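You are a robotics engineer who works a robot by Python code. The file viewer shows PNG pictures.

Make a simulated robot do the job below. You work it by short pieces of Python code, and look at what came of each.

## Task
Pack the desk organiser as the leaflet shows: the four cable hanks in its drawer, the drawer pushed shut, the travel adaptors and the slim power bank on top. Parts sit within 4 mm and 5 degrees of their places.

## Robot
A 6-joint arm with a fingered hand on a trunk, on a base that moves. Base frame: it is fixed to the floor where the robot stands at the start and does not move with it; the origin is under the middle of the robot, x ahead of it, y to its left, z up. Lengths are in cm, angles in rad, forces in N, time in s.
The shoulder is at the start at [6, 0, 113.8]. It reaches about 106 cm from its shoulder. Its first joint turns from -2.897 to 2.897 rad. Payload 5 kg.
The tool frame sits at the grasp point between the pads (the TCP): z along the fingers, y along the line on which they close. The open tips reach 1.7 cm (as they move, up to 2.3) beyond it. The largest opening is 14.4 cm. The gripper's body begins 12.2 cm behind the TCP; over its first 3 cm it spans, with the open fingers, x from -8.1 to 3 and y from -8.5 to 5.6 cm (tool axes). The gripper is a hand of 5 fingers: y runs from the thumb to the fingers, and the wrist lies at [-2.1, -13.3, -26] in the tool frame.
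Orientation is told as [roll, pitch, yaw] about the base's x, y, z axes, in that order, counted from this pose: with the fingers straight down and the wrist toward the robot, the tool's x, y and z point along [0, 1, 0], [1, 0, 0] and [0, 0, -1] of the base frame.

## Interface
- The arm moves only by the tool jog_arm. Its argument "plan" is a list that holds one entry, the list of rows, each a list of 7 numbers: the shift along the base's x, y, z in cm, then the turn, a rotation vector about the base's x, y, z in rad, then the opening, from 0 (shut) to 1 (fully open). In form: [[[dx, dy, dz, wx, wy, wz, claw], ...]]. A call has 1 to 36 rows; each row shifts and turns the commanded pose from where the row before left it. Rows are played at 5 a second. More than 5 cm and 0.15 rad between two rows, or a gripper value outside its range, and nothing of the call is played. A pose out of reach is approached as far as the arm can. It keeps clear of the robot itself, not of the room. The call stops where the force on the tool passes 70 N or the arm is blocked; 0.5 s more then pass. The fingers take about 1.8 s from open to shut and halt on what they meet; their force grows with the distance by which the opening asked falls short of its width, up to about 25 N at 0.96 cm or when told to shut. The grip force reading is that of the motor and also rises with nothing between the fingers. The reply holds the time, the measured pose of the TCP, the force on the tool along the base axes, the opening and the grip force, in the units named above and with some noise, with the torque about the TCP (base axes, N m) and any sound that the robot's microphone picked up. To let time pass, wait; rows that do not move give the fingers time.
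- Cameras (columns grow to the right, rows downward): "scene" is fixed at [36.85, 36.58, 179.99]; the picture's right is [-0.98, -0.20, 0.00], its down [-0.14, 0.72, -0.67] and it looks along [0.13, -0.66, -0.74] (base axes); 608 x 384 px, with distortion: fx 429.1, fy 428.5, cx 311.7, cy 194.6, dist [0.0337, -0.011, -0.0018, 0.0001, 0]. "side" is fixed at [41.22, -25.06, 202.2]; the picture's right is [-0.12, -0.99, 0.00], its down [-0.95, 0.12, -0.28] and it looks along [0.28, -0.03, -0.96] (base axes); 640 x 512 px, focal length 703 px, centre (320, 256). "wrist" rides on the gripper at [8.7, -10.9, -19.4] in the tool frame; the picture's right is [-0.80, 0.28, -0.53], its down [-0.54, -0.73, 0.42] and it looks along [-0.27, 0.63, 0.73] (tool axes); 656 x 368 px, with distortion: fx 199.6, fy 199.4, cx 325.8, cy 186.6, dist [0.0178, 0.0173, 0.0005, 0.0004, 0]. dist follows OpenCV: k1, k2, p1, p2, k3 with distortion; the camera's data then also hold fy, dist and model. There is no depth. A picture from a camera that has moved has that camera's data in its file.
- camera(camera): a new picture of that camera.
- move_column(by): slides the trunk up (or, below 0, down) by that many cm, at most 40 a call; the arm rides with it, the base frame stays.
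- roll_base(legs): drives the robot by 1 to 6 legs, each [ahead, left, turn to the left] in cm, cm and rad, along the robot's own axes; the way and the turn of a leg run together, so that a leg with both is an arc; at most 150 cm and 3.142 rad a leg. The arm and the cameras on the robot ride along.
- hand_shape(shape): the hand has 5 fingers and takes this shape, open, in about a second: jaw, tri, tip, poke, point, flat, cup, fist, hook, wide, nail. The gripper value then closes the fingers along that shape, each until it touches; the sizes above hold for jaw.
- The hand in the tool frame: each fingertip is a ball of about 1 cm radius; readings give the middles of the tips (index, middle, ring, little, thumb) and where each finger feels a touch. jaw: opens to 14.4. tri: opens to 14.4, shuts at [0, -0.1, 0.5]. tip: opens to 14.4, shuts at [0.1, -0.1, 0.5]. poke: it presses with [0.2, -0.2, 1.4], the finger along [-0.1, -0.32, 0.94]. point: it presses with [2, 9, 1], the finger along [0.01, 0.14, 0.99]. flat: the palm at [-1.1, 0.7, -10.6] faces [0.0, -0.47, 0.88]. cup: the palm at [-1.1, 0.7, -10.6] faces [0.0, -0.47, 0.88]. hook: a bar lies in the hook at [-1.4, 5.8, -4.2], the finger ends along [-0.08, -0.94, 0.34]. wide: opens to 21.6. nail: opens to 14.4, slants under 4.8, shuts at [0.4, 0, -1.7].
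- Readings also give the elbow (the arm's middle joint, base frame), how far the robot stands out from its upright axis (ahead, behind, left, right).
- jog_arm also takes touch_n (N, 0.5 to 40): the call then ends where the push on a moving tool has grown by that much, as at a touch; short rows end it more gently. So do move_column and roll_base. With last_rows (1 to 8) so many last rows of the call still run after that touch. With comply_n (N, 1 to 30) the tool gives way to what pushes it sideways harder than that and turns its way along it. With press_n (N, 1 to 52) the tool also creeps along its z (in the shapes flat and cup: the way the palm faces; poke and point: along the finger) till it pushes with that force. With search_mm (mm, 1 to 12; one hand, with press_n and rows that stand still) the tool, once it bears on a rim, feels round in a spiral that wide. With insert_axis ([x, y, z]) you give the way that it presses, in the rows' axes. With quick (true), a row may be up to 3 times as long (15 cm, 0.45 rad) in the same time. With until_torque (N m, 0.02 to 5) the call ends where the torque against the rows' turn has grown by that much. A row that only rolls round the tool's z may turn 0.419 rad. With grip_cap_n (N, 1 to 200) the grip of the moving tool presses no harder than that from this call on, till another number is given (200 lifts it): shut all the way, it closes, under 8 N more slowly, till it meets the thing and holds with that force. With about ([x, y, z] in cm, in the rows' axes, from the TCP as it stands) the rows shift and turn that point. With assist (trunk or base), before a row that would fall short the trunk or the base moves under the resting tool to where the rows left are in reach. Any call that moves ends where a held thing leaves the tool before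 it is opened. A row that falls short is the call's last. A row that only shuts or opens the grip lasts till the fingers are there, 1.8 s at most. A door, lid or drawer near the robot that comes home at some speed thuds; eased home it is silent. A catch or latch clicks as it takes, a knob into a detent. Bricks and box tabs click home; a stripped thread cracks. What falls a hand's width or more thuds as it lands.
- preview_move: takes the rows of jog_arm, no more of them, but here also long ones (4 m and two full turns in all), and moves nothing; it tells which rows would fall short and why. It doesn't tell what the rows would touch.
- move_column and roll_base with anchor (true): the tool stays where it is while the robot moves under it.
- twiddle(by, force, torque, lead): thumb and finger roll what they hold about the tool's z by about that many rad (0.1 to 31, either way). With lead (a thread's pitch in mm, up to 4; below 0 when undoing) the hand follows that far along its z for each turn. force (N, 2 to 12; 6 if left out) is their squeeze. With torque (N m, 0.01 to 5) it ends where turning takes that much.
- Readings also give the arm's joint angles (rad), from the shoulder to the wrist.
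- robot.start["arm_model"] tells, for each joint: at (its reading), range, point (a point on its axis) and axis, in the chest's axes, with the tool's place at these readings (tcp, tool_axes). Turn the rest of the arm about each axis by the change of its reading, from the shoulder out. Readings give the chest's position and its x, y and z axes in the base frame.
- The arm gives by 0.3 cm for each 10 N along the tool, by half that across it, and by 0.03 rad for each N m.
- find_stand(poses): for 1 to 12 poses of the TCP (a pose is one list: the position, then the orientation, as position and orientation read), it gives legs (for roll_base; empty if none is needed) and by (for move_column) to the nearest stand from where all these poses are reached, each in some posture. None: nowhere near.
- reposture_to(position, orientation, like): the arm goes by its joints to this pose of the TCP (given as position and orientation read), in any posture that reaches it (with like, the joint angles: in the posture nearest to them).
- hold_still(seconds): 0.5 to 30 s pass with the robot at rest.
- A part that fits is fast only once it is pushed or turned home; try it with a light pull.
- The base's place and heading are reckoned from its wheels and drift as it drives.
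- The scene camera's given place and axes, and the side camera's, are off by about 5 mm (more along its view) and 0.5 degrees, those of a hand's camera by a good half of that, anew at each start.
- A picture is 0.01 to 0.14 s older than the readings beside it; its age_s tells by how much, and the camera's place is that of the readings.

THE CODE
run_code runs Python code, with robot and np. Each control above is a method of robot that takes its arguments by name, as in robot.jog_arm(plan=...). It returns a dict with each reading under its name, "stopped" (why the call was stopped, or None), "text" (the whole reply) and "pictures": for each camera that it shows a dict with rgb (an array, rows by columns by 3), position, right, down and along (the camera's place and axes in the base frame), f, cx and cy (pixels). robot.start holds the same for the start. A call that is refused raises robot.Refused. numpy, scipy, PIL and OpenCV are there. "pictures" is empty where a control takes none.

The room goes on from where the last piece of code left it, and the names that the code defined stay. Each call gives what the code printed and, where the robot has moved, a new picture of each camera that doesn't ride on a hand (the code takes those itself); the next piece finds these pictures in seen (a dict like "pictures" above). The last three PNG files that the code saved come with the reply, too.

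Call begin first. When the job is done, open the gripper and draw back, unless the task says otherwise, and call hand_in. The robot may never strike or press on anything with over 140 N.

Request:
begin()

```text
The code runs in /workdir/runs/start0.
clock: 0.0
position: [-0.15, -33.67, 110.83]
orientation: [0.0, 0.0, 0.0]
ft_force: [0.0, -0.2, 0.2]
wrist_torque: [0.01, 0.03, 0.01]
width: 14.39
grip_force: 0.0
shape: jaw
fingertips: [[0.96, 8.1, 0.52], [-1.56, 8.16, 0.61], [-3.93, 8.32, -0.03], [-6.04, 8.05, -2.65], [0.02, -8.27, 0.31]]
joint angles: [2.068, -0.07, 0.0, 2.046, -0.024, 1.841, -2.782]
elbow: [5.22, -1.27, 149.55]
trunk travel left (down, up): [-54.7, 4.3]
robot x, y, heading: [-0.18, 0.15, 0.0]
stands out: [31.9, 31.9, 31.9, 42.5]
chest position: [-0.07, -0.09, 113.82]
chest axes: [[1.0, 0.0, 0.0007], [0.0, 1.0, 0.0004], [-0.0007, -0.0004, 1.0]]
at 0 s; pictures: scene, side
```

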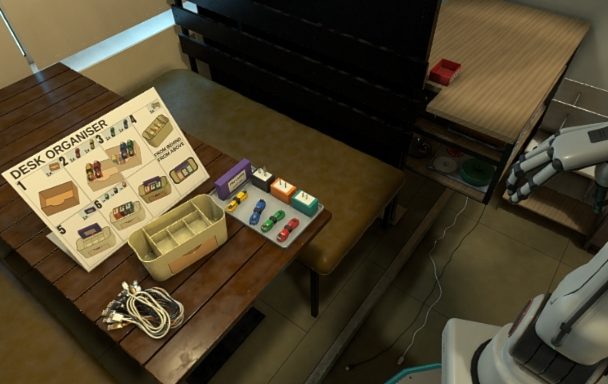

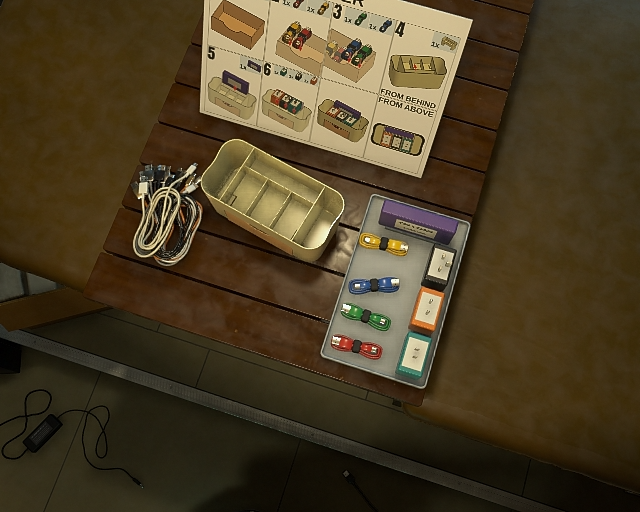

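```python
import cv2, os
from PIL import Image
print(robot.start.keys())
print(robot.start['arm_model'])
for k,v in robot.start['pictures'].items():
    print(k,{a:b for a,b in v.items() if a!='rgb'})
def crop(p,box,s,name):
    im=Image.fromarray(p['rgb']).crop(box)
    im=im.resize((int(im.width*s),int(im.height*s)),Image.LANCZOS); im.save(name)
P=robot.start['pictures']
crop(P['side'],(190,0,490,190),4.5,'a.png')
crop(P['scene'],(0,80,340,350),4,'b.png')
crop(P['side'],(180,120,490,400),4,'c.png')
```

```text
dict_keys(['stopped', 'text', 'clock', 'position', 'orientation', 'ft_force', 'wrist_torque', 'width', 'grip_force', 'shape', 'fingertips', 'joint angles', 'elbow', 'trunk travel left (down, up)', 'robot x, y, heading', 'stands out', 'chest position', 'chest axes', 'pictures', 'arm_model'])
{'at': [2.06909, -0.07034, 0.0, 2.04587, -0.02374, 1.84062, -2.78153], 'range': [[-2.86234, 2.86234], [-1.46608, 2.05949], [0.0, 0.0], [0.03491, 2.56563], [-2.86234, 2.86234], [-2.86234, 2.86234], [-3.00197, 3.00197]], 'point': [[6.07, 0.04, -17.14], [6.08, 0.05, 0.02], [6.44, 0.71, 10.61], [5.43, -1.19, 35.58], [-1.08, -13.14, 34.02], [-13.34, -35.67, 23.05], [-9.13, -35.67, 17.45]], 'axis': [[-0.0007, -0.0004, -1.0], [0.8784, -0.4779, -0.0004], [0.0, 0.0, 0.0], [0.8784, -0.4779, -0.0004], [-0.4396, -0.8076, -0.3932], [0.5444, -0.8106, -0.2159], [0.6012, -0.0004, -0.7991]], 'slides': [False, False, False, False, False, False, False], 'tcp': [-0.03, -33.55, -2.98], 'tool_axes': [[0.0001, 1.0, -0.0004], [1.0, -0.0001, -0.0008], [-0.0008, -0.0004, -1.0]]}
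scene {'position': array([ 36.85,  36.58, 179.99]), 'right': array([-0.9807, -0.1955,  0.    ]), 'down': array([-0.1445,  0.725 , -0.6734]), 'along': array([ 0.1317, -0.6604, -0.7393]), 'f': 429.1, 'cx': 311.7, 'cy': 194.6, 'fy': 428.5, 'dist': array([ 0.0337, -0.011 , -0.0018,  0.0001,  0.    ]), 'model': 'radial', 'age_s': 0.118}
wrist {'position': array([-11.25, -24.83, 130.16]), 'right': array([ 0.2836, -0.7961,  0.5346]), 'down': array([-0.7256, -0.5426, -0.4231]), 'along': array([ 0.627 , -0.2679, -0.7315]), 'f': 199.6, 'cx': 325.8, 'cy': 186.6, 'fy': 199.4, 'dist': array([0.0178, 0.0173, 0.0005, 0.0004, 0.    ]), 'model': 'radial', 'age_s': 0.126}
side {'position': array([ 41.22, -25.06, 202.2 ]), 'right': array([-0.1225, -0.9925,  0.    ]), 'down': array([-0.9536,  0.1177, -0.2772]), 'along': array([ 0.2751, -0.0339, -0.9608]), 'f': 703.4, 'cx': 320.0, 'cy': 256.0, 'age_s': 0.125}
at 0 s; pictures: a.png, b.png, c.png
```

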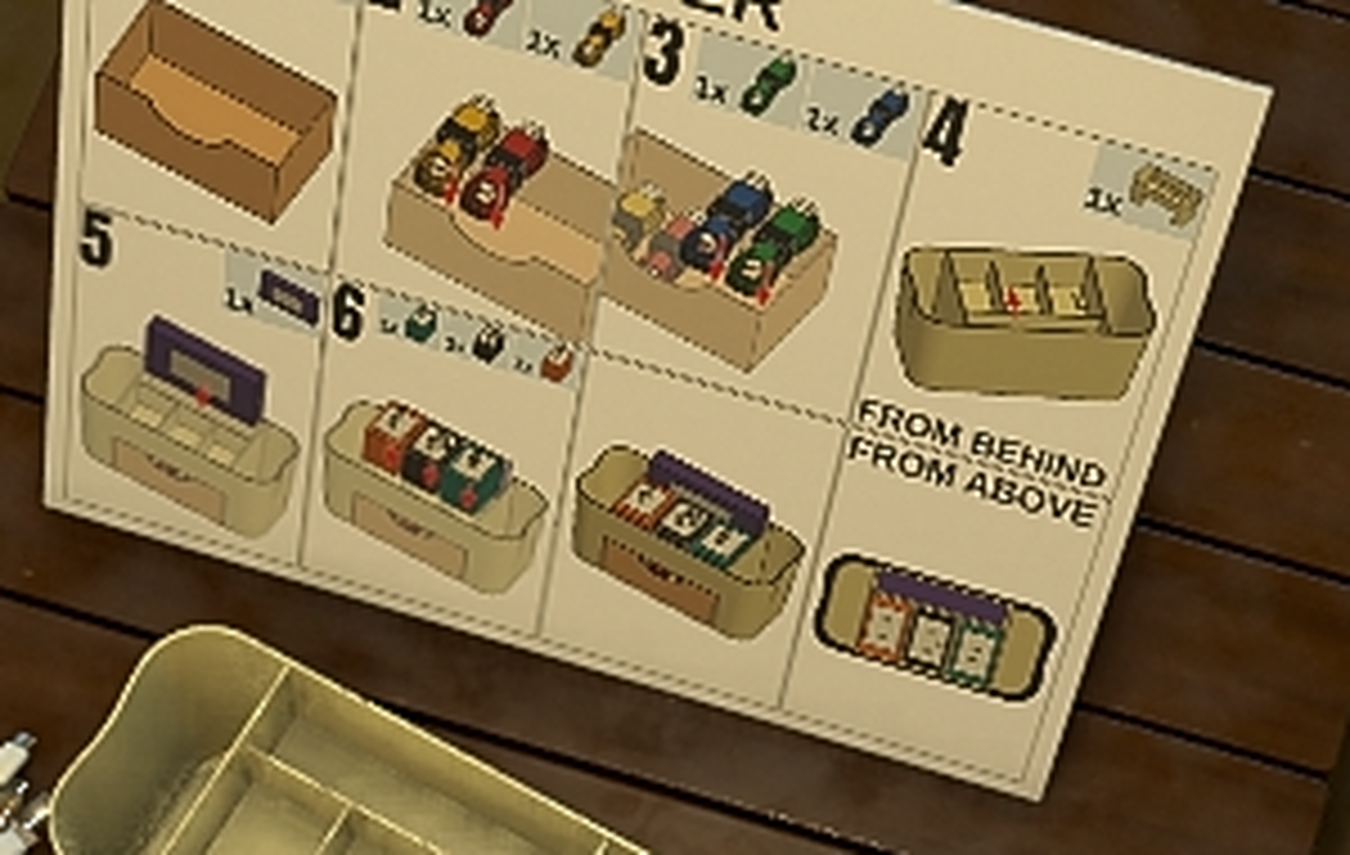

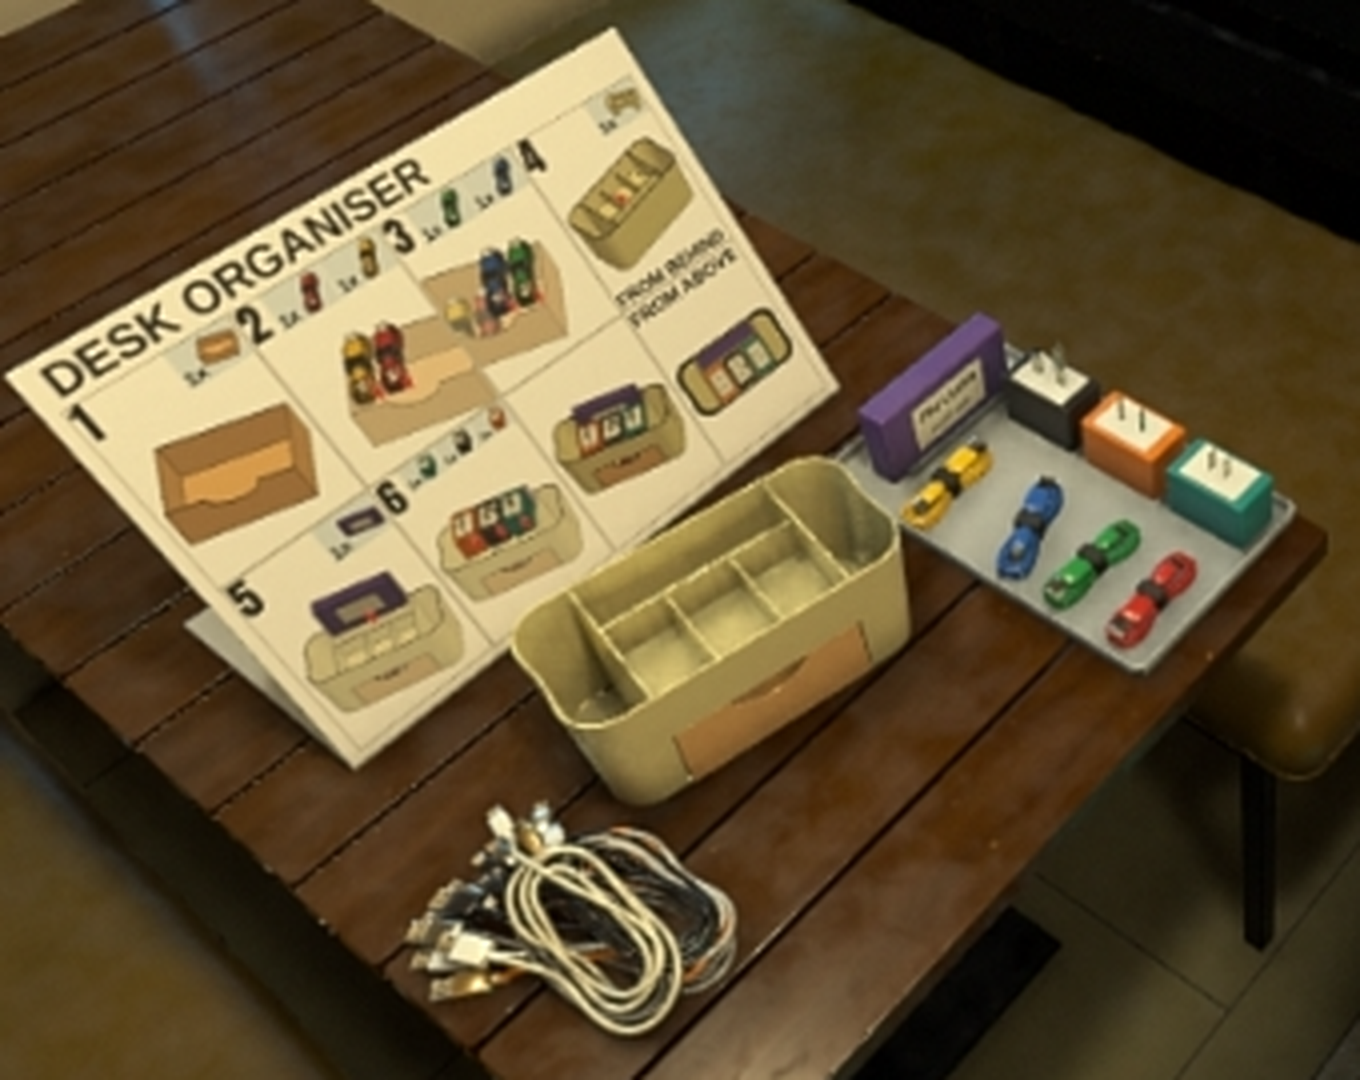

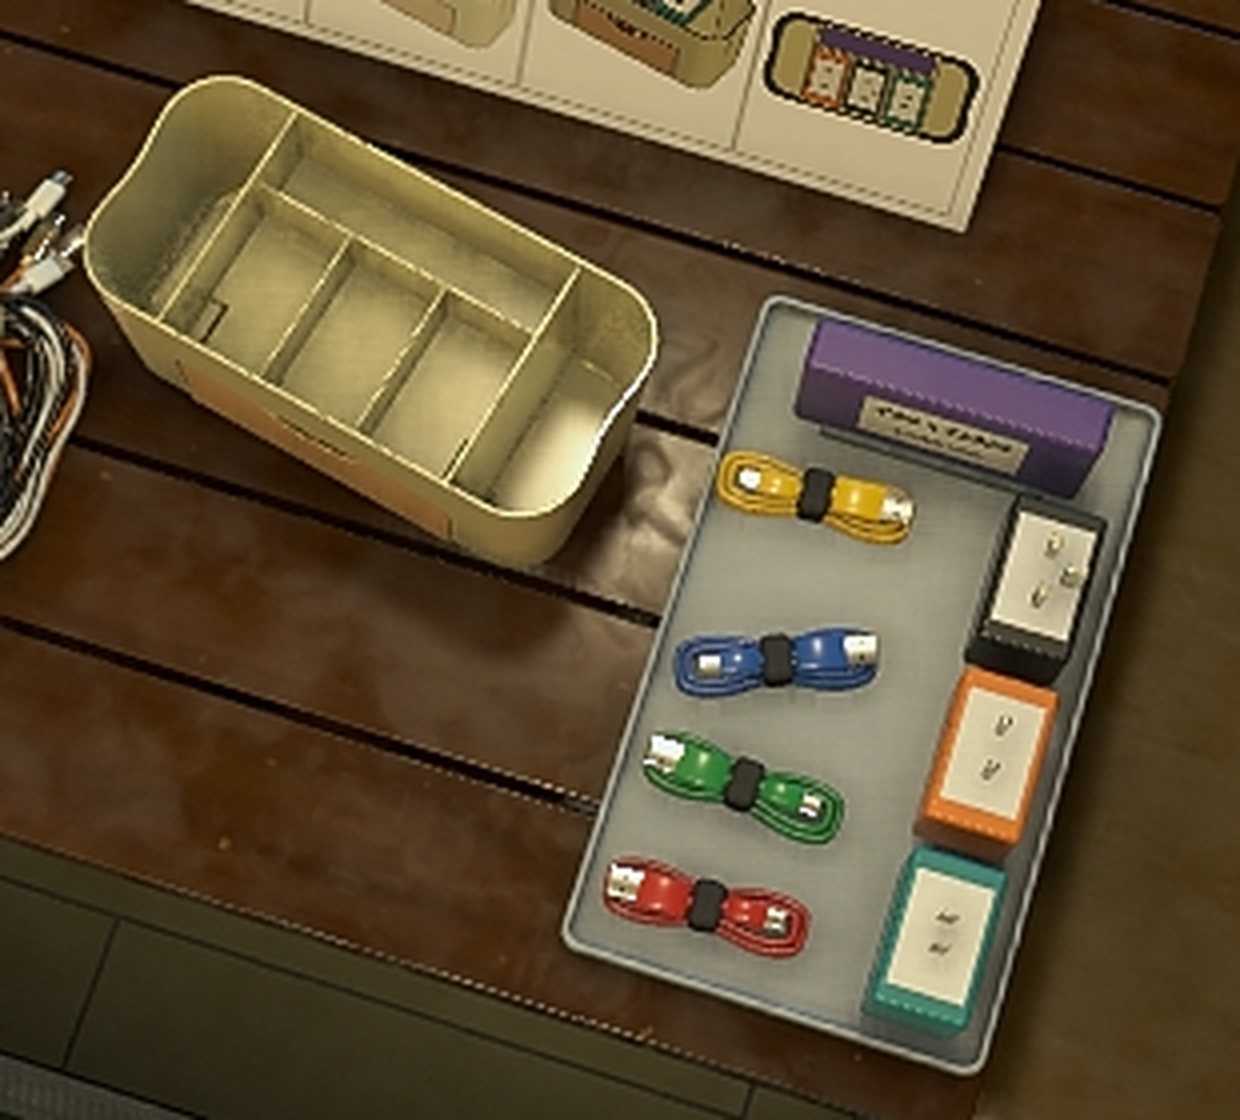

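```python
from scipy.spatial.transform import Rotation as Rot
def Kd(p):
    K=np.array([[p['f'],0,p['cx']],[0,p.get('fy',p['f']),p['cy']],[0,0,1.]])
    return K,np.array(p.get('dist',np.zeros(5)),float)
def Rc(p):
    M=np.array([p['right'],p['down'],p['along']],float)
    u,s,vt=np.linalg.svd(M); return u@vt
def ray(p,uv):
    K,d=Kd(p)
    n=cv2.undistortPointsIter(np.array(uv,float).reshape(-1,1,2),K,d,None,None,(3,100,1e-9)).reshape(-1,2)[0]
    v=Rc(p).T@np.array([n[0],n[1],1.]); return np.array(p['position'],float),v/np.linalg.norm(v)
def proj(p,X):
    K,d=Kd(p); X=np.array(X,float).reshape(-1,3)
    Y=(X-p['position'])@Rc(p).T
    return cv2.projectPoints(Y,np.zeros(3),np.zeros(3),K,d)[0].reshape(-1,2)
def onz(p,uv,z):
    o,v=ray(p,uv); return o+v*(z-o[2])/v[2]
def tri(*obs):
    A=np.zeros((3,3));b=np.zeros(3);rs=[]
    for p,uv in obs:
        o,v=ray(p,uv); M=np.eye(3)-np.outer(v,v); A+=M;b+=M@o; rs.append((o,M))
    X=np.linalg.solve(A,b)
    return X,[round(float(np.linalg.norm(M@(X-o))),2) for o,M in rs]
np.set_printoptions(precision=2,suppress=True,linewidth=150)
sc=lambda u,v:(u/4-0.5,80+v/4-0.5)
sd=lambda u,v:(180+u/4-0.5,120+v/4-0.5)
S0=P['scene'];D0=P['side']
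pts={'tray fl':((1140,670),(570,945)),'table corner':((1328,535),(975,1140)),'leaf br':((838,386),(965,230)),
'div BL':((573,592),(297,115)),'div BR':((768,482),(580,270)),'div FR':((845,578),(445,482)),'div FL':((647,700),(160,320)),
'red':((1155,598),(707,905)),'green':((1093,560),(744,785)),'blue':((1030,525),(778,660)),'yellow':((948,483),(817,495)),
'teal':((1218,470),(940,932)),'orange':((1132,421),(995,750)),'black':((1055,378),(1042,572)),'pb TL':((860,412),(808,370)),'pb TR':((1003,328),(1103,448)),
'drawer TL':((675,735),(180,362)),'drawer TR':((862,620),(450,518))}
for k,(a,b) in pts.items(): print(k,*tri((S0,sc(*a)),(D0,sd(*b))))
Image.fromarray(P['wrist']['rgb']).save('a.png')
```

```text
tray fl [ 57.22 -27.41  85.98] [0.21, 0.21]
table corner [ 47.27 -43.03  84.05] [0.42, 0.42]
leaf br [ 86.41 -48.73  86.11] [0.33, 0.33]
div BL [ 91.49 -20.27  94.89] [0.27, 0.27]
div BR [ 83.   -31.05  95.25] [0.34, 0.34]
div FR [ 75.05 -24.55  94.97] [0.08, 0.08]
div FL [ 83.5  -13.79  94.52] [0.07, 0.07]
red [ 57.85 -33.25  86.32] [0.48, 0.48]
green [ 62.7  -35.45  86.63] [0.38, 0.38]
blue [ 67.85 -37.61  86.72] [0.34, 0.34]
yellow [ 74.83 -40.33  86.69] [0.37, 0.37]
teal [ 55.11 -41.98  90.57] [0.39, 0.39]
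orange [ 62.12 -45.35  90.67] [0.37, 0.37]
black [ 68.99 -48.51  90.68] [0.62, 0.62]
pb TL [ 79.11 -39.71  93.61] [0.57, 0.57]
pb TR [ 73.67 -51.63  91.97] [0.53, 0.53]
drawer TL [ 83.   -14.06  90.52] [0.16, 0.16]
drawer TR [ 74.76 -24.57  90.66] [0.15, 0.15]
at 0 s; pictures: a.png
```

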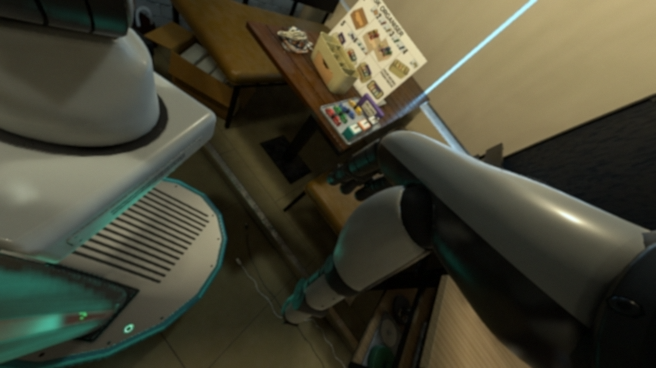

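```python
R0=np.array([[0,1,0],[1,0,0],[0,0,-1.]]).T
def RM(o): return Rot.from_euler('xyz',o).as_matrix()@R0
def OR(R): return Rot.from_matrix(R@R0.T).as_euler('xyz')
print('leaf top r',tri((S0,sc(612,28)),(D0,(472,19))))
print('leaf bl',tri((S0,sc(357,768)),(D0,(200,112))))
for uv in [(83,295),(422,404),(210,0),(530,10)]: print(onz(D0,uv,85))
ST={'r':robot.start,'g':1.0}
def pose():
    r=ST['r']; return np.array(r['position'],float),RM(r['orientation'])
def brief(r):
    print('pos',np.array(r['position']),'ori',np.round(r['orientation'],3).tolist(),'F',r['ft_force'],'T',r['wrist_torque'],'w',r['width'],'gf',r['grip_force'],'stop',r['stopped'])
def rows_to(p,R,g=None,step=4.0,astep=0.12,p0=None,Rs=None,n=None):
    if p0 is None: p0,Rs=pose()
    g=ST['g'] if g is None else g
    d=np.array(p,float)-p0; w=Rot.from_matrix(R@Rs.T).as_rotvec()
    if n is None: n=max(1,int(np.ceil(max(np.linalg.norm(d)/step,np.linalg.norm(w)/astep))))
    return [[*map(float,d/n),*map(float,w/n),float(g)] for i in range(n)]
def jog(rows,quiet=False,**k):
    r=robot.jog_arm(plan=[rows],**k); ST['r']=r; ST['g']=rows[-1][6]
    if not quiet: brief(r)
    return r
def go(p,R=None,g=None,step=4.0,astep=0.12,quiet=False,**k):
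    if R is None: R=pose()[1]
    rows=rows_to(p,R,g,step,astep)
    while rows:
        r=jog(rows[:36],quiet=quiet,**k); rows=rows[36:]
        if r['stopped']: break
    return r
def prev(p,R):
    r=robot.preview_move(plan=[rows_to(p,R,step=8,astep=0.3)]); print(r['text']); return r
prev([50,-15,120],RM([0,0,-0.66]))
for pz in [[70,-14,92],[57,-33,87],[75,-40,87],[69,-48,89],[83,-22,95]]:
    for yaw in [-0.66,-2.2,0.9]:
        r=robot.find_stand(poses=[pz+[0,0,yaw]]); print(pz,yaw,r['text'])
```

```text
leaf top r (array([100.05, -54.97, 112.18]), [0.27, 0.27])
leaf bl (array([104.39, -10.76,  85.43]), [0.25, 0.25])
[72.86 11.8  85.  ]
[ 47.74 -42.66  85.  ]
[128.62 -14.37  85.  ]
[118.83 -75.45  85.  ]
would fall short: row 4, 5, 6, 7 (row 4: the arm would meet the robot's body; short by 4.2 cm and 0.052 rad; another posture of the arm reaches the last pose; with assist the robot looks for a place from which the rows are in reach)
fingertips at the last pose, as now bent (base frame): [[57.0, -19.2, 119.5], [55.5, -21.2, 119.4], [54.2, -23.1, 120.0], [52.6, -24.6, 122.6], [43.5, -9.8, 119.7]]
[70, -14, 92] -0.66 legs: []
by: 0.0
[70, -14, 92] -2.2 legs: [[15.0, 0.0, 0.0]]
by: 0.0
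[70, -14, 92] 0.9 legs: [[0.0, -7.5, 0.0]]
by: 0.0
[57, -33, 87] -0.66 legs: []
by: 0.0
[57, -33, 87] -2.2 legs: []
by: 0.0
[57, -33, 87] 0.9 legs: [[0.0, -7.5, 0.0]]
by: 0.0
[75, -40, 87] -0.66 legs: [[7.5, 0.0, 0.0]]
by: 0.0
[75, -40, 87] -2.2 legs: [[15.0, -7.5, 0.0]]
by: 0.0
[75, -40, 87] 0.9 legs: [[7.5, -22.5, 0.0]]
by: 0.0
[69, -48, 89] -0.66 legs: [[7.5, 0.0, 0.0]]
by: 0.0
[69, -48, 89] -2.2 legs: [[15.0, -7.5, 0.0]]
by: 0.0
[69, -48, 89] 0.9 legs: [[7.5, -22.5, 0.0]]
by: 0.0
[83, -22, 95] -0.66 legs: [[7.5, 0.0, 0.0]]
by: 0.0
[83, -22, 95] -2.2 legs: [[22.5, 7.5, 0.0]]
by: 0.0
[83, -22, 95] 0.9 legs: [[15.0, -7.5, 0.0]]
by: 0.0
at 0 s; pictures: scene, side
```

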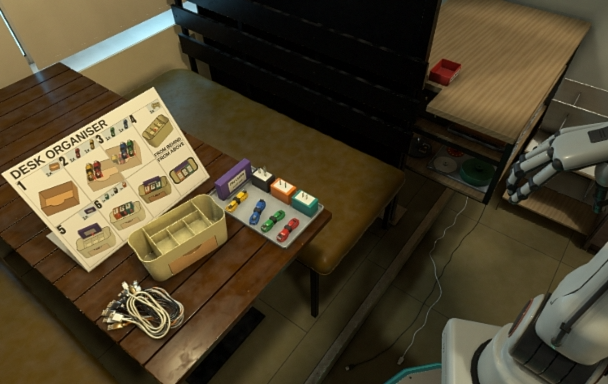

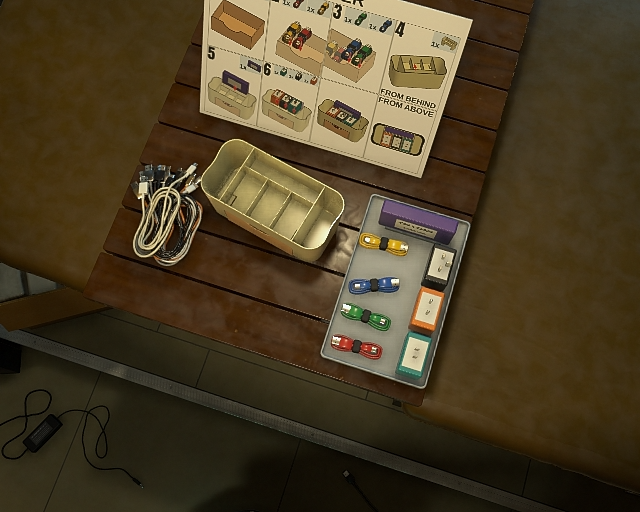

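```python
for uv in [(0,335),(250,415),(560,505)]: print('rail side',onz(D0,uv,1))
for uv in [(320,384),(480,200),(340,384),(490,210)]: print('rail scene',onz(S0,uv,1))
for uv in [(400,362),(345,369),(435,270),(445,245),(466,200)]: print('cables',onz(S0,uv,0))
print('bench corner',tri((S0,(325,272)),(D0,(428,415))))
print('bench leg',onz(S0,(314,316),0), onz(S0,(385,250),0))
crop(S0,(280,150,608,384),4,'a.png')
im=(255*(D0['rgb']/255.)**0.55).astype(np.uint8); Image.fromarray(im).resize((1280,1024),Image.LANCZOS).save('b.png')
```

```text
rail side [86.6  62.32  1.  ]
rail side [55.32 -7.08  1.  ]
rail side [ 21.41 -87.93   1.  ]
rail scene [ 45.35 -23.02   1.  ]
rail scene [ -23.68 -137.5     1.  ]
rail scene [ 37.49 -24.59   1.  ]
rail scene [ -28.51 -131.04    1.  ]
cables [ 14.31 -38.61   0.  ]
cables [ 36.36 -31.22   0.  ]
cables [  0.2  -87.06   0.  ]
cables [  -4.71 -103.25    0.  ]
cables [ -16.42 -136.97    0.  ]
bench corner (array([ 48.34, -50.22,  40.55]), [0.69, 0.69])
bench leg [ 53.41 -51.74   0.  ] [ 25.01 -94.13   0.  ]
at 0 s; pictures: a.png, b.png
```

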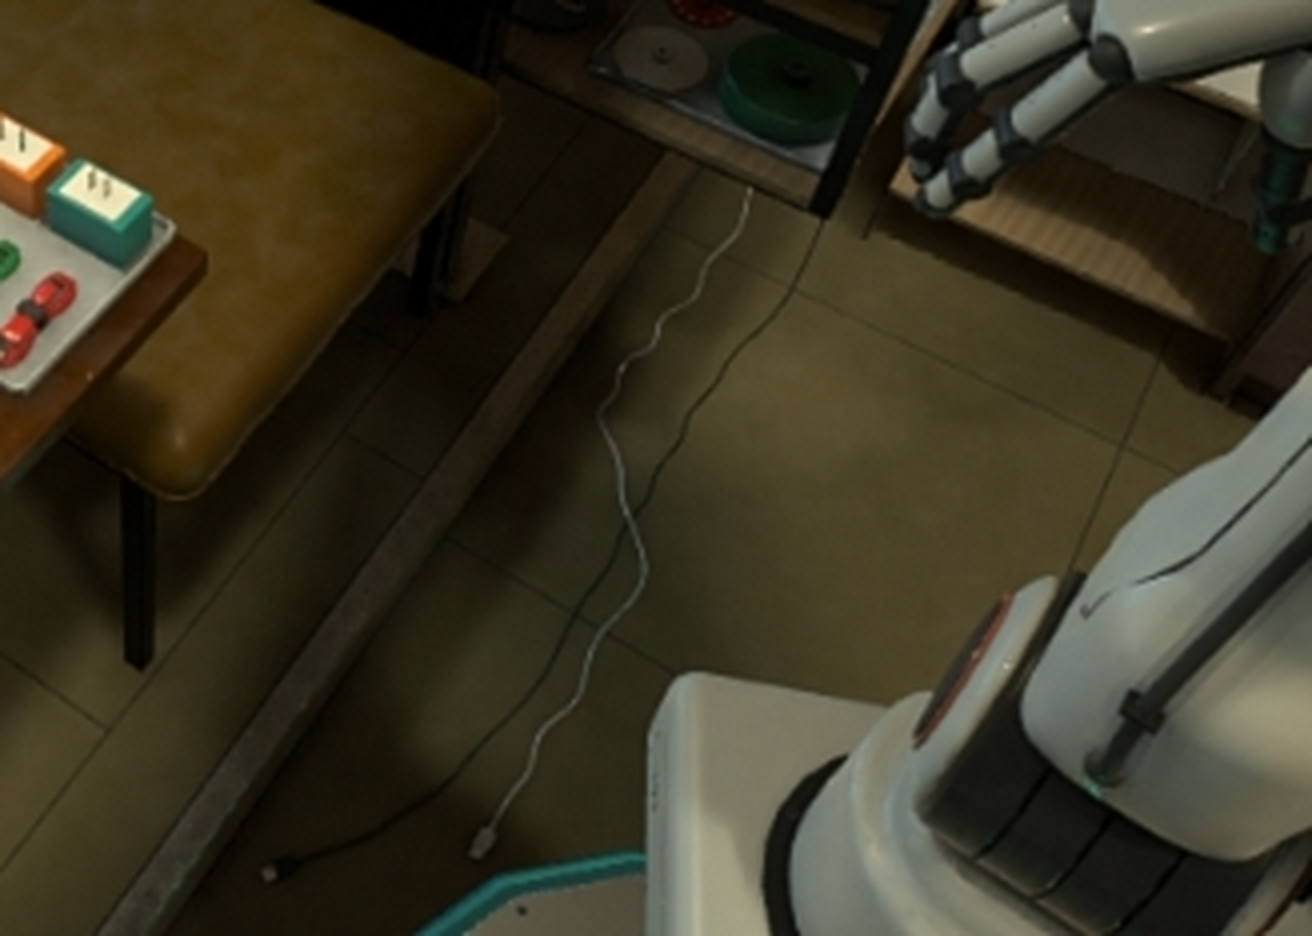

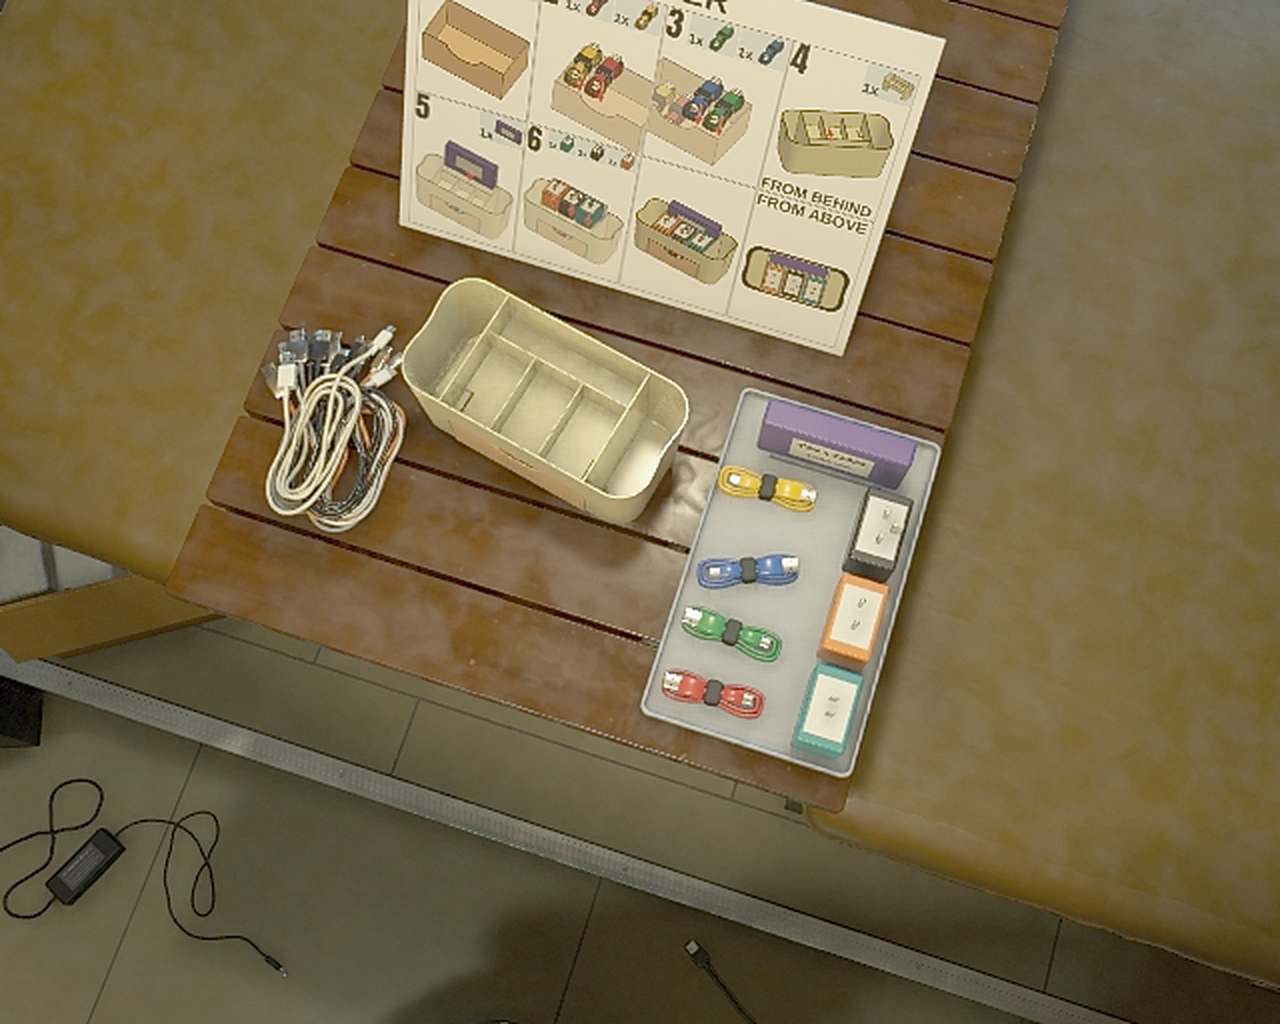

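```python
AM=robot.start['arm_model']
def fk(q,chest=np.zeros(3)):
    T=np.eye(4); pts=[]
    for i in range(7):
        a=np.array(AM['axis'][i],float); pt=np.array(AM['point'][i],float)
        pts.append(T[:3,:3]@pt+T[:3,3]+chest)
        if np.linalg.norm(a)<0.5: continue
        Rr=Rot.from_rotvec(a/np.linalg.norm(a)*(q[i]-AM['at'][i])).as_matrix()
        M=np.eye(4);M[:3,:3]=Rr;M[:3,3]=pt-Rr@pt; T=T@M
    return T[:3,:3]@np.array(AM['tcp'])+T[:3,3]+chest, T[:3,:3]@np.array(AM['tool_axes']).T, pts
from scipy.optimize import least_squares
IDX=[0,1,3,4,5,6]
def ik(p,R,chest,q0):
    lo=np.array([AM['range'][i][0] for i in IDX]);hi=np.array([AM['range'][i][1] for i in IDX])
    def f(x):
        q=np.zeros(7);q[IDX]=x; a,b,_=fk(q,chest)
        return np.r_[a-p,20*Rot.from_matrix(b@R.T).as_rotvec()]
    s=least_squares(f,np.clip(np.array(q0)[IDX],lo+1e-3,hi-1e-3),bounds=(lo,hi))
    q=np.zeros(7);q[IDX]=s.x; return q,np.linalg.norm(s.fun)
def iks(p,R,chest,n=30):
    out=[];rng=np.random.default_rng(0)
    for i in range(n):
        q0=np.array([rng.uniform(*r) if r[1]>r[0] else 0 for r in AM['range']])
        q,e=ik(np.array(p,float),R,chest,q0)
        if e<0.1 and not any(np.abs(q-o).max()<0.05 for o in out): out.append(q)
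    return out
ch=np.array([12,-3,113.8])
for yaw in [-2.2,-1.4,-0.66,0,0.9,1.6,2.5]:
    print(yaw)
    for q in iks([70,-20,90],RM([0,0,yaw]),ch,14):
        if q[1]>-1 and abs(q[0])<2: print('   ',q)
r1=rows_to([30,-48,120],RM([0,0,-0.3]))
r2=rows_to([52,-22,120],RM([0,0,-0.66]),p0=np.array([30,-48,120.]),Rs=RM([0,0,-0.3]))
print(robot.preview_move(plan=[r1+r2])['text'])
```

```text
-2.2
    [ 0.09  0.65  0.    1.63 -1.01  1.53  1.95]
-1.4
    [ 0.09  0.42  0.    2.01  2.42 -0.92 -0.86]
    [ 0.09  0.42  0.    2.01 -1.2   0.92  1.8 ]
-0.66
    [ 0.26  0.29  0.    2.21  1.78 -0.28 -1.31]
    [ 0.26  0.29  0.    2.21 -1.51  0.28  1.69]
0
    [ 0.46  0.32  0.    2.16  1.27  0.32 -1.8 ]
    [ 0.46  0.32  0.    2.16 -1.71 -0.32  1.51]
0.9
    [ 0.57  0.55  0.    1.8   0.56  1.08 -2.34]
    [ 0.57  0.55  0.    1.8  -2.   -1.08  1.39]
1.6
    [ 0.51  0.75  0.    1.46  0.08  1.61 -2.83]
    [ 0.51  0.75  0.    1.46 -2.1  -1.61  1.27]
2.5
    [ 0.35  0.91  0.    1.17 -0.53  2.08  2.69]
    [ 0.35  0.91  0.    1.17 -2.26 -2.08  0.96]
every row is in reach
fingertips at the last pose, as now bent (base frame): [[59.0, -26.2, 119.5], [57.5, -28.2, 119.4], [56.2, -30.1, 120.0], [54.6, -31.6, 122.6], [45.4, -16.8, 119.7]]
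at 0 s; pictures: scene, side
```

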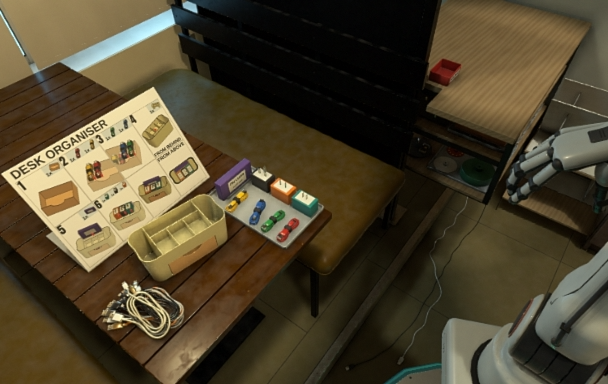

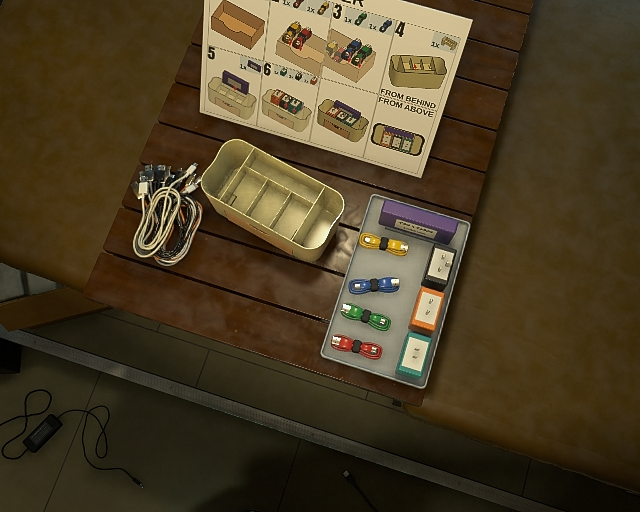

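```python
r=jog(r1+r2); print(r['joint angles'])
r=robot.roll_base(legs=[[12,-3,0]]); ST['r']=r; print(r['text'])
def cam(name='wrist'):
    r=robot.camera(camera=name); return r['pictures'][name]
w=cam(); crop(w,(0,0,656,368),2,'a.png')
```

```text
pos [ 52.18 -21.8  120.01] ori [0.0, 0.0, -0.66] F [-0.5, 0.3, 0.3] T [0.0, -0.01, -0.01] w 14.38 gf 0.0 stop None
[0.422, -0.209, 0.0, 1.953, -0.44, 0.904, 0.098]
clock: 5.8
position: [64.41, -24.73, 119.89]
orientation: [0.0, 0.0, -0.658]
ft_force: [0.2, -0.4, 0.1]
wrist_torque: [-0.02, 0.02, -0.01]
width: 14.38
grip_force: 0.1
shape: jaw
fingertips: [[0.96, 8.1, 0.52], [-1.56, 8.16, 0.61], [-3.93, 8.32, -0.03], [-6.1, 7.99, -2.74], [0.02, -8.27, 0.31]]
joint angles: [0.422, -0.209, 0.0, 1.955, -0.442, 0.904, 0.098]
elbow: [15.07, -1.4, 149.37]
trunk travel left (down, up): [-54.7, 4.3]
robot x, y, heading: [11.97, -2.66, 0.0]
stands out: [60.7, 31.9, 31.9, 33.1]
chest position: [12.16, -2.94, 113.66]
chest axes: [[1.0, 0.0022, -0.0006], [-0.0022, 1.0, 0.0], [0.0006, 0.0, 1.0]]
at 6 s; pictures: scene, side, a.png
```

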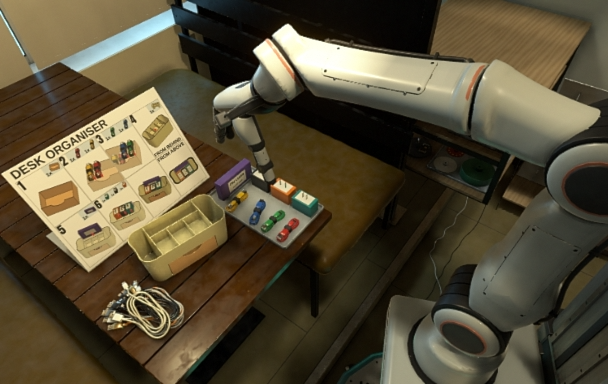

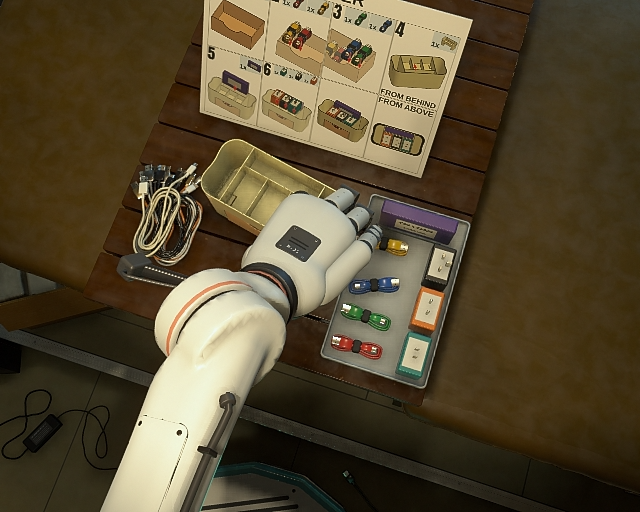

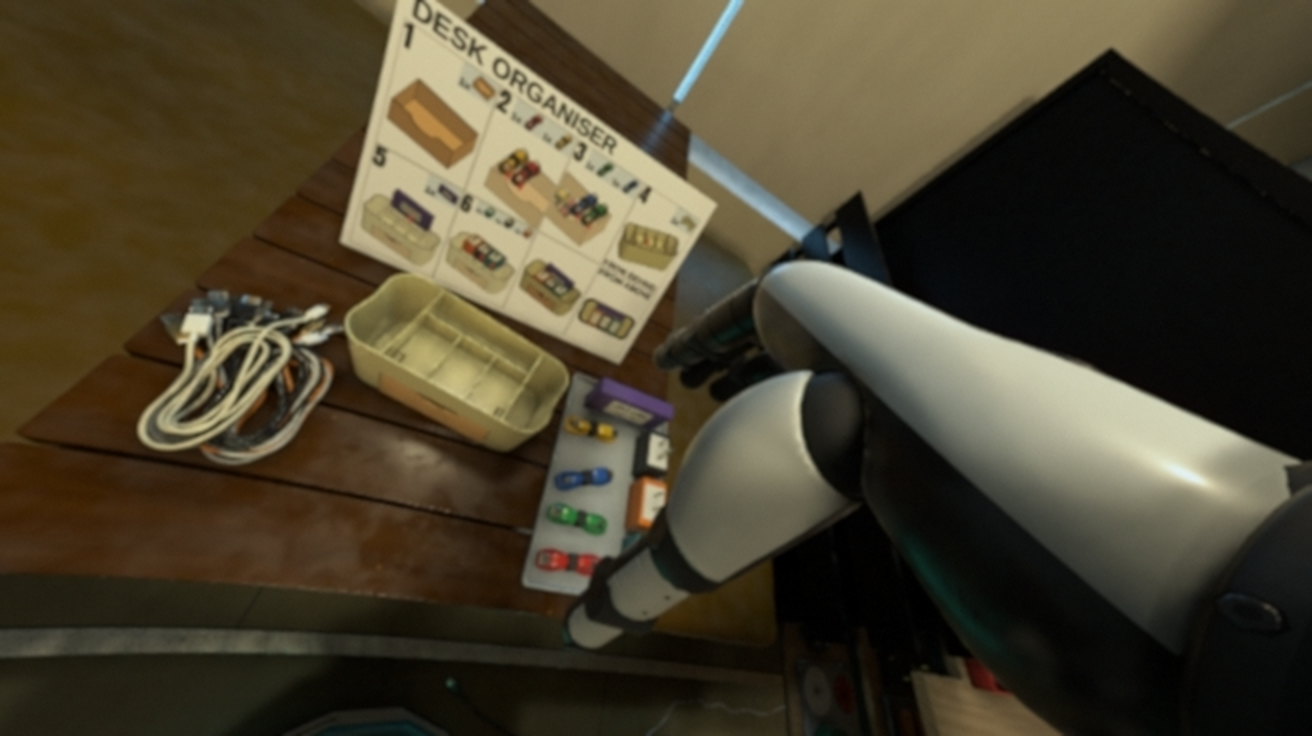

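```python
def avg(name,n=8):
    ps=[cam(name) for i in range(n)]
    p=dict(ps[0]); p['rgb']=np.mean([q['rgb'].astype(float) for q in ps],0).round().astype(np.uint8)
    for k in ['position','right','down','along']: p[k]=np.mean([q[k] for q in ps],0)
    return p
D1=avg('side',10)
crop(D1,(270,10,385,85),11,'a.png'); crop(D1,(310,90,430,165),11,'b.png')
crop(D0,(380,230,470,385),7,'c.png')
```

```text
at 6 s; pictures: a.png, b.png, c.png
```

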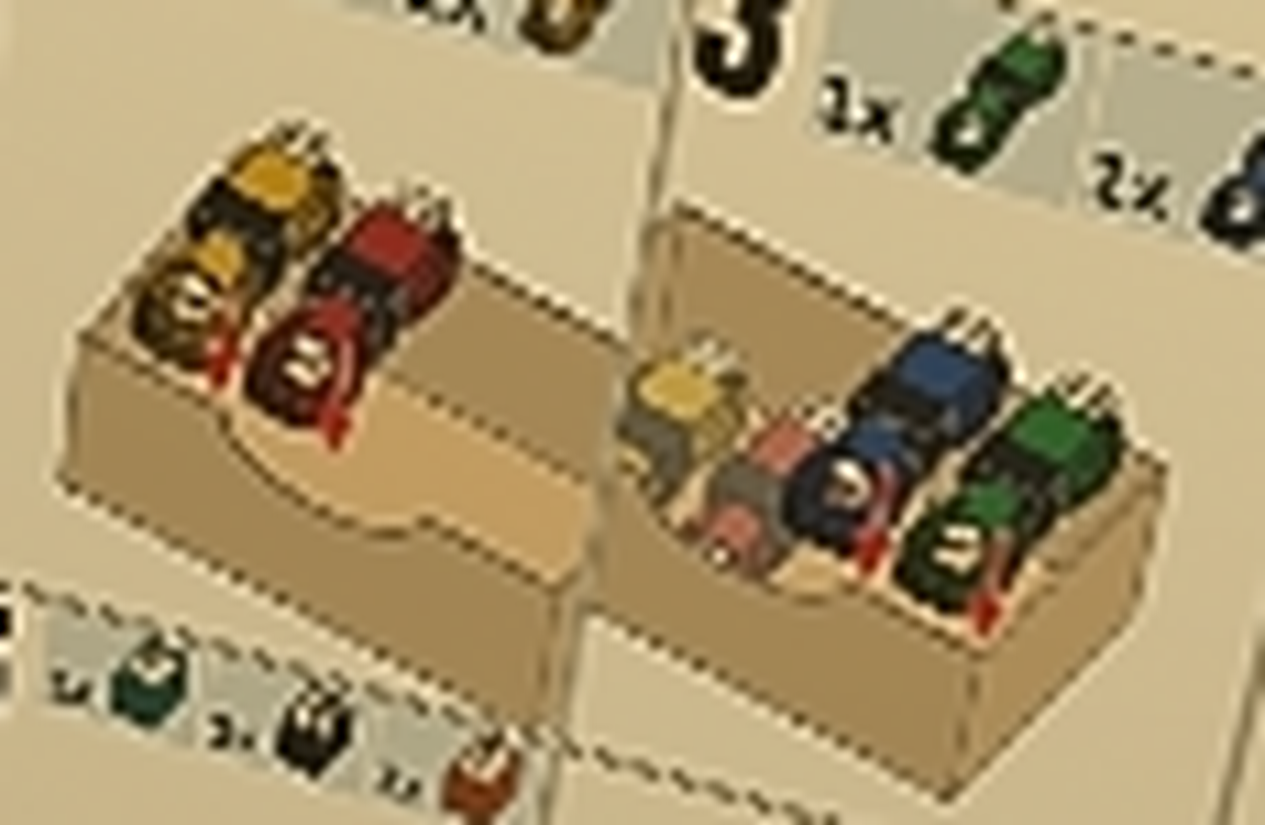

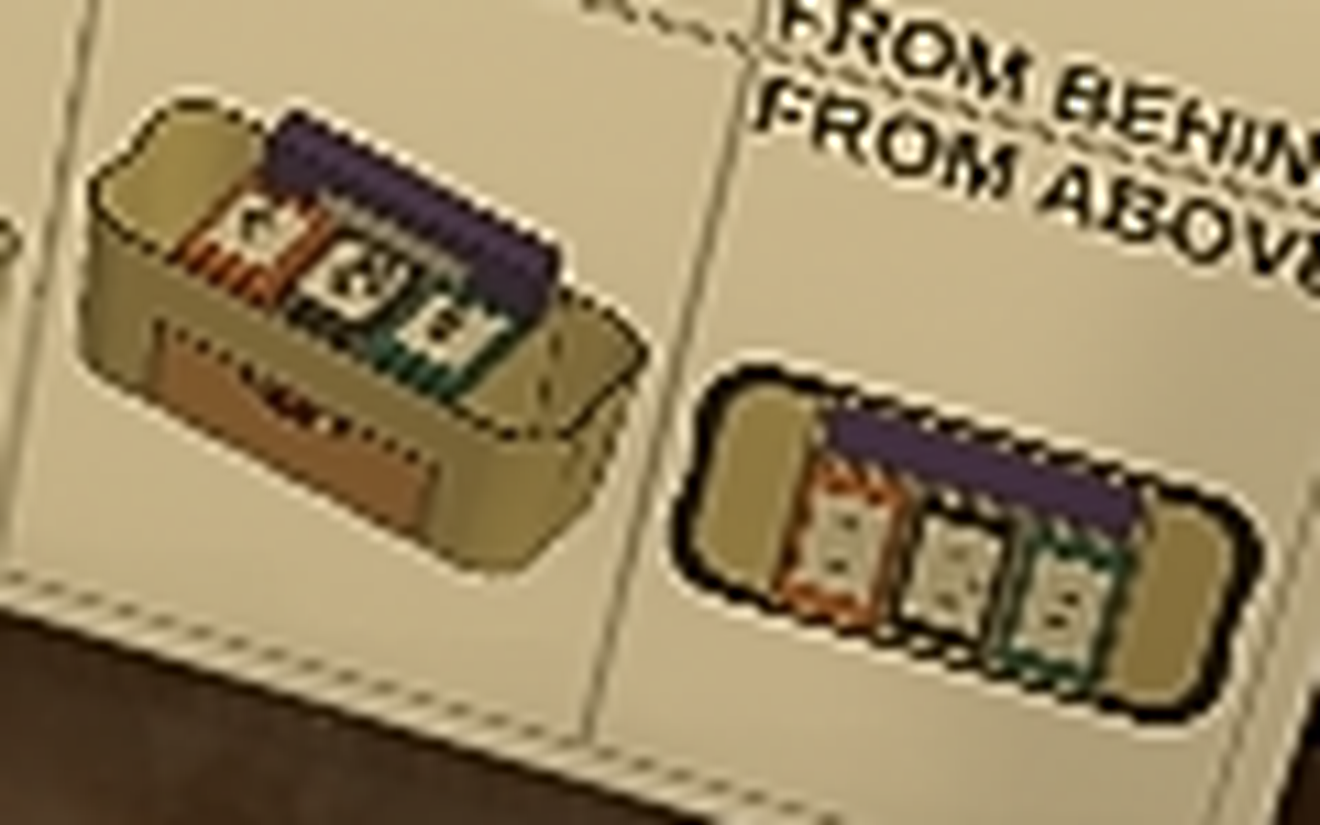

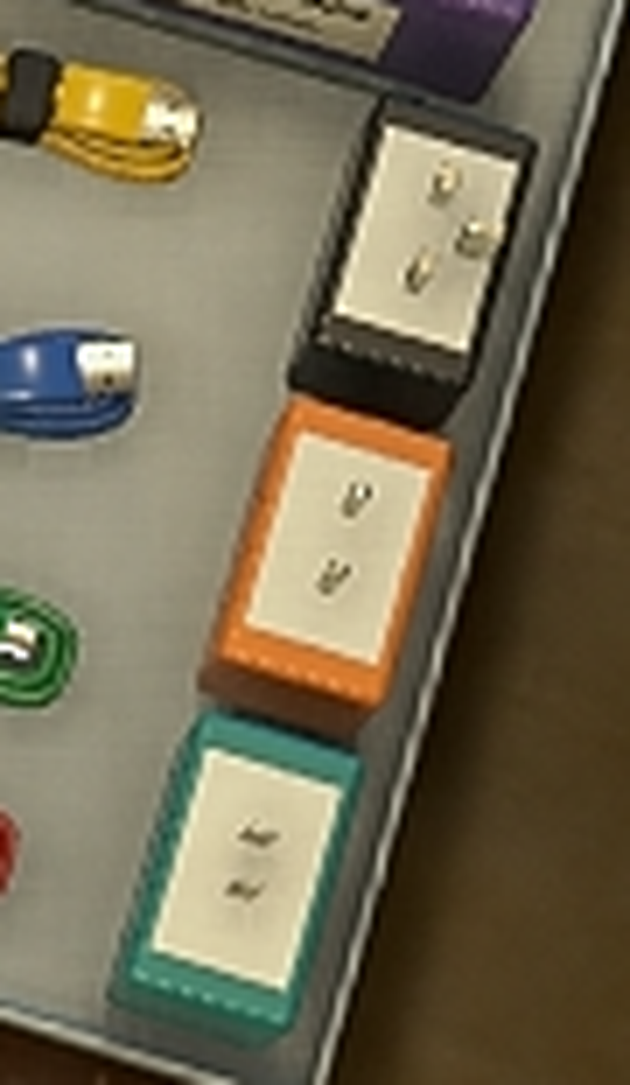

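```python
SH={}
def shape(s):
    r=robot.hand_shape(shape=s); ST['r']=r; ST['g']=1.0; return r
ims=[]
for s in ['poke','point','hook','tip','nail']:
    r=shape(s); print(s,r['fingertips'],r['width'])
    if s in('tip','nail'):
        for g in [0.6,0.4,0.3,0.2,0.1]:
            r=jog([[0,0,0,0,0,0,g]],quiet=True); print('   ',g,r['width'],r['fingertips'])
            if g==0.2: a=cam('scene');b=cam('wrist')
    else: a=cam('scene');b=cam('wrist')
    SH[s]=(a,b)
    A=cv2.resize(a['rgb'][40:210,170:340],(368,368),interpolation=cv2.INTER_CUBIC)
    ims.append(np.hstack([A,b['rgb']]))
Image.fromarray(np.vstack(ims[:3])).save('a.png');Image.fromarray(np.vstack(ims[3:])).save('b.png')
```

```text
poke [[0.23, 0.58, 0.6], [-1.33, -0.48, -5.84], [-3.5, -0.97, -7.52], [-5.39, -1.26, -8.2], [1.39, -0.29, -5.36]] 0.01
point [[1.99, 9.3, -0.2], [-1.42, -1.09, -7.45], [-3.5, -1.55, -8.53], [-5.3, -1.6, -8.72], [2.51, 4.57, -3.73]] 0.01
hook [[1.3, 4.75, -2.28], [-1.37, 5.44, -1.44], [-4.02, 4.86, -1.89], [-6.7, 3.49, -3.91], [6.9, 7.05, -6.08]] 4.01
tip [[0.12, 8.12, 0.37], [-1.3, -0.37, -6.37], [-3.59, -0.95, -7.58], [-5.27, -1.21, -8.39], [0.95, -7.66, 0.49]] 13.99
    0.6 8.86 [[-0.07, 5.23, 0.57], [-1.34, -0.64, -6.65], [-3.48, -0.98, -7.9], [-5.08, -1.19, -8.81], [-0.01, -5.41, 0.36]]
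    0.4 5.69 [[0.05, 3.89, 0.54], [-1.34, -0.64, -6.65], [-3.51, -0.98, -7.83], [-5.19, -1.02, -8.79], [-0.02, -4.04, 0.37]]
    0.3 3.86 [[0.08, 3.12, 0.56], [-1.18, -0.65, -6.82], [-3.52, -1.02, -7.83], [-5.17, -1.27, -8.84], [-0.05, -3.08, 0.37]]
    0.2 2.66 [[0.04, 2.39, 0.62], [-1.23, -0.54, -6.81], [-3.52, -1.02, -7.83], [-5.14, -1.16, -8.82], [-0.02, -2.46, 0.38]]
    0.1 1.49 [[0.13, 1.66, 0.53], [-1.33, -0.53, -6.77], [-3.67, -0.99, -7.87], [-5.16, -1.2, -8.82], [0.05, -1.79, 0.48]]
nail [[-0.06, 7.95, 0.42], [-1.29, -0.47, -6.66], [-3.52, -1.01, -7.86], [-5.16, -1.2, -8.82], [-0.01, -8.19, 0.31]] 13.15
    0.6 8.58 [[0.02, 5.32, 0.53], [-1.29, -0.47, -6.66], [-3.52, -1.01, -7.86], [-5.16, -1.2, -8.82], [0.0, -5.37, 0.35]]
    0.4 5.72 [[-0.05, 3.78, -0.81], [-1.29, -0.47, -6.66], [-3.52, -1.01, -7.86], [-5.16, -1.2, -8.82], [-0.05, -4.0, -0.87]]
    0.3 4.06 [[0.21, 3.09, -1.61], [-1.29, -0.47, -6.66], [-3.52, -1.01, -7.86], [-5.16, -1.2, -8.82], [0.25, -3.22, -1.7]]
    0.2 2.96 [[0.36, 2.43, -1.61], [-1.16, -0.57, -6.68], [-3.47, -1.01, -7.8], [-5.15, -1.15, -8.74], [0.22, -2.58, -1.79]]
    0.1 1.48 [[0.34, 1.51, -1.69], [-1.22, -0.53, -6.93], [-3.52, -0.94, -8.13], [-5.15, -1.04, -9.07], [0.34, -1.9, -1.89]]
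at 26 s; pictures: scene, side, a.png, b.png
```

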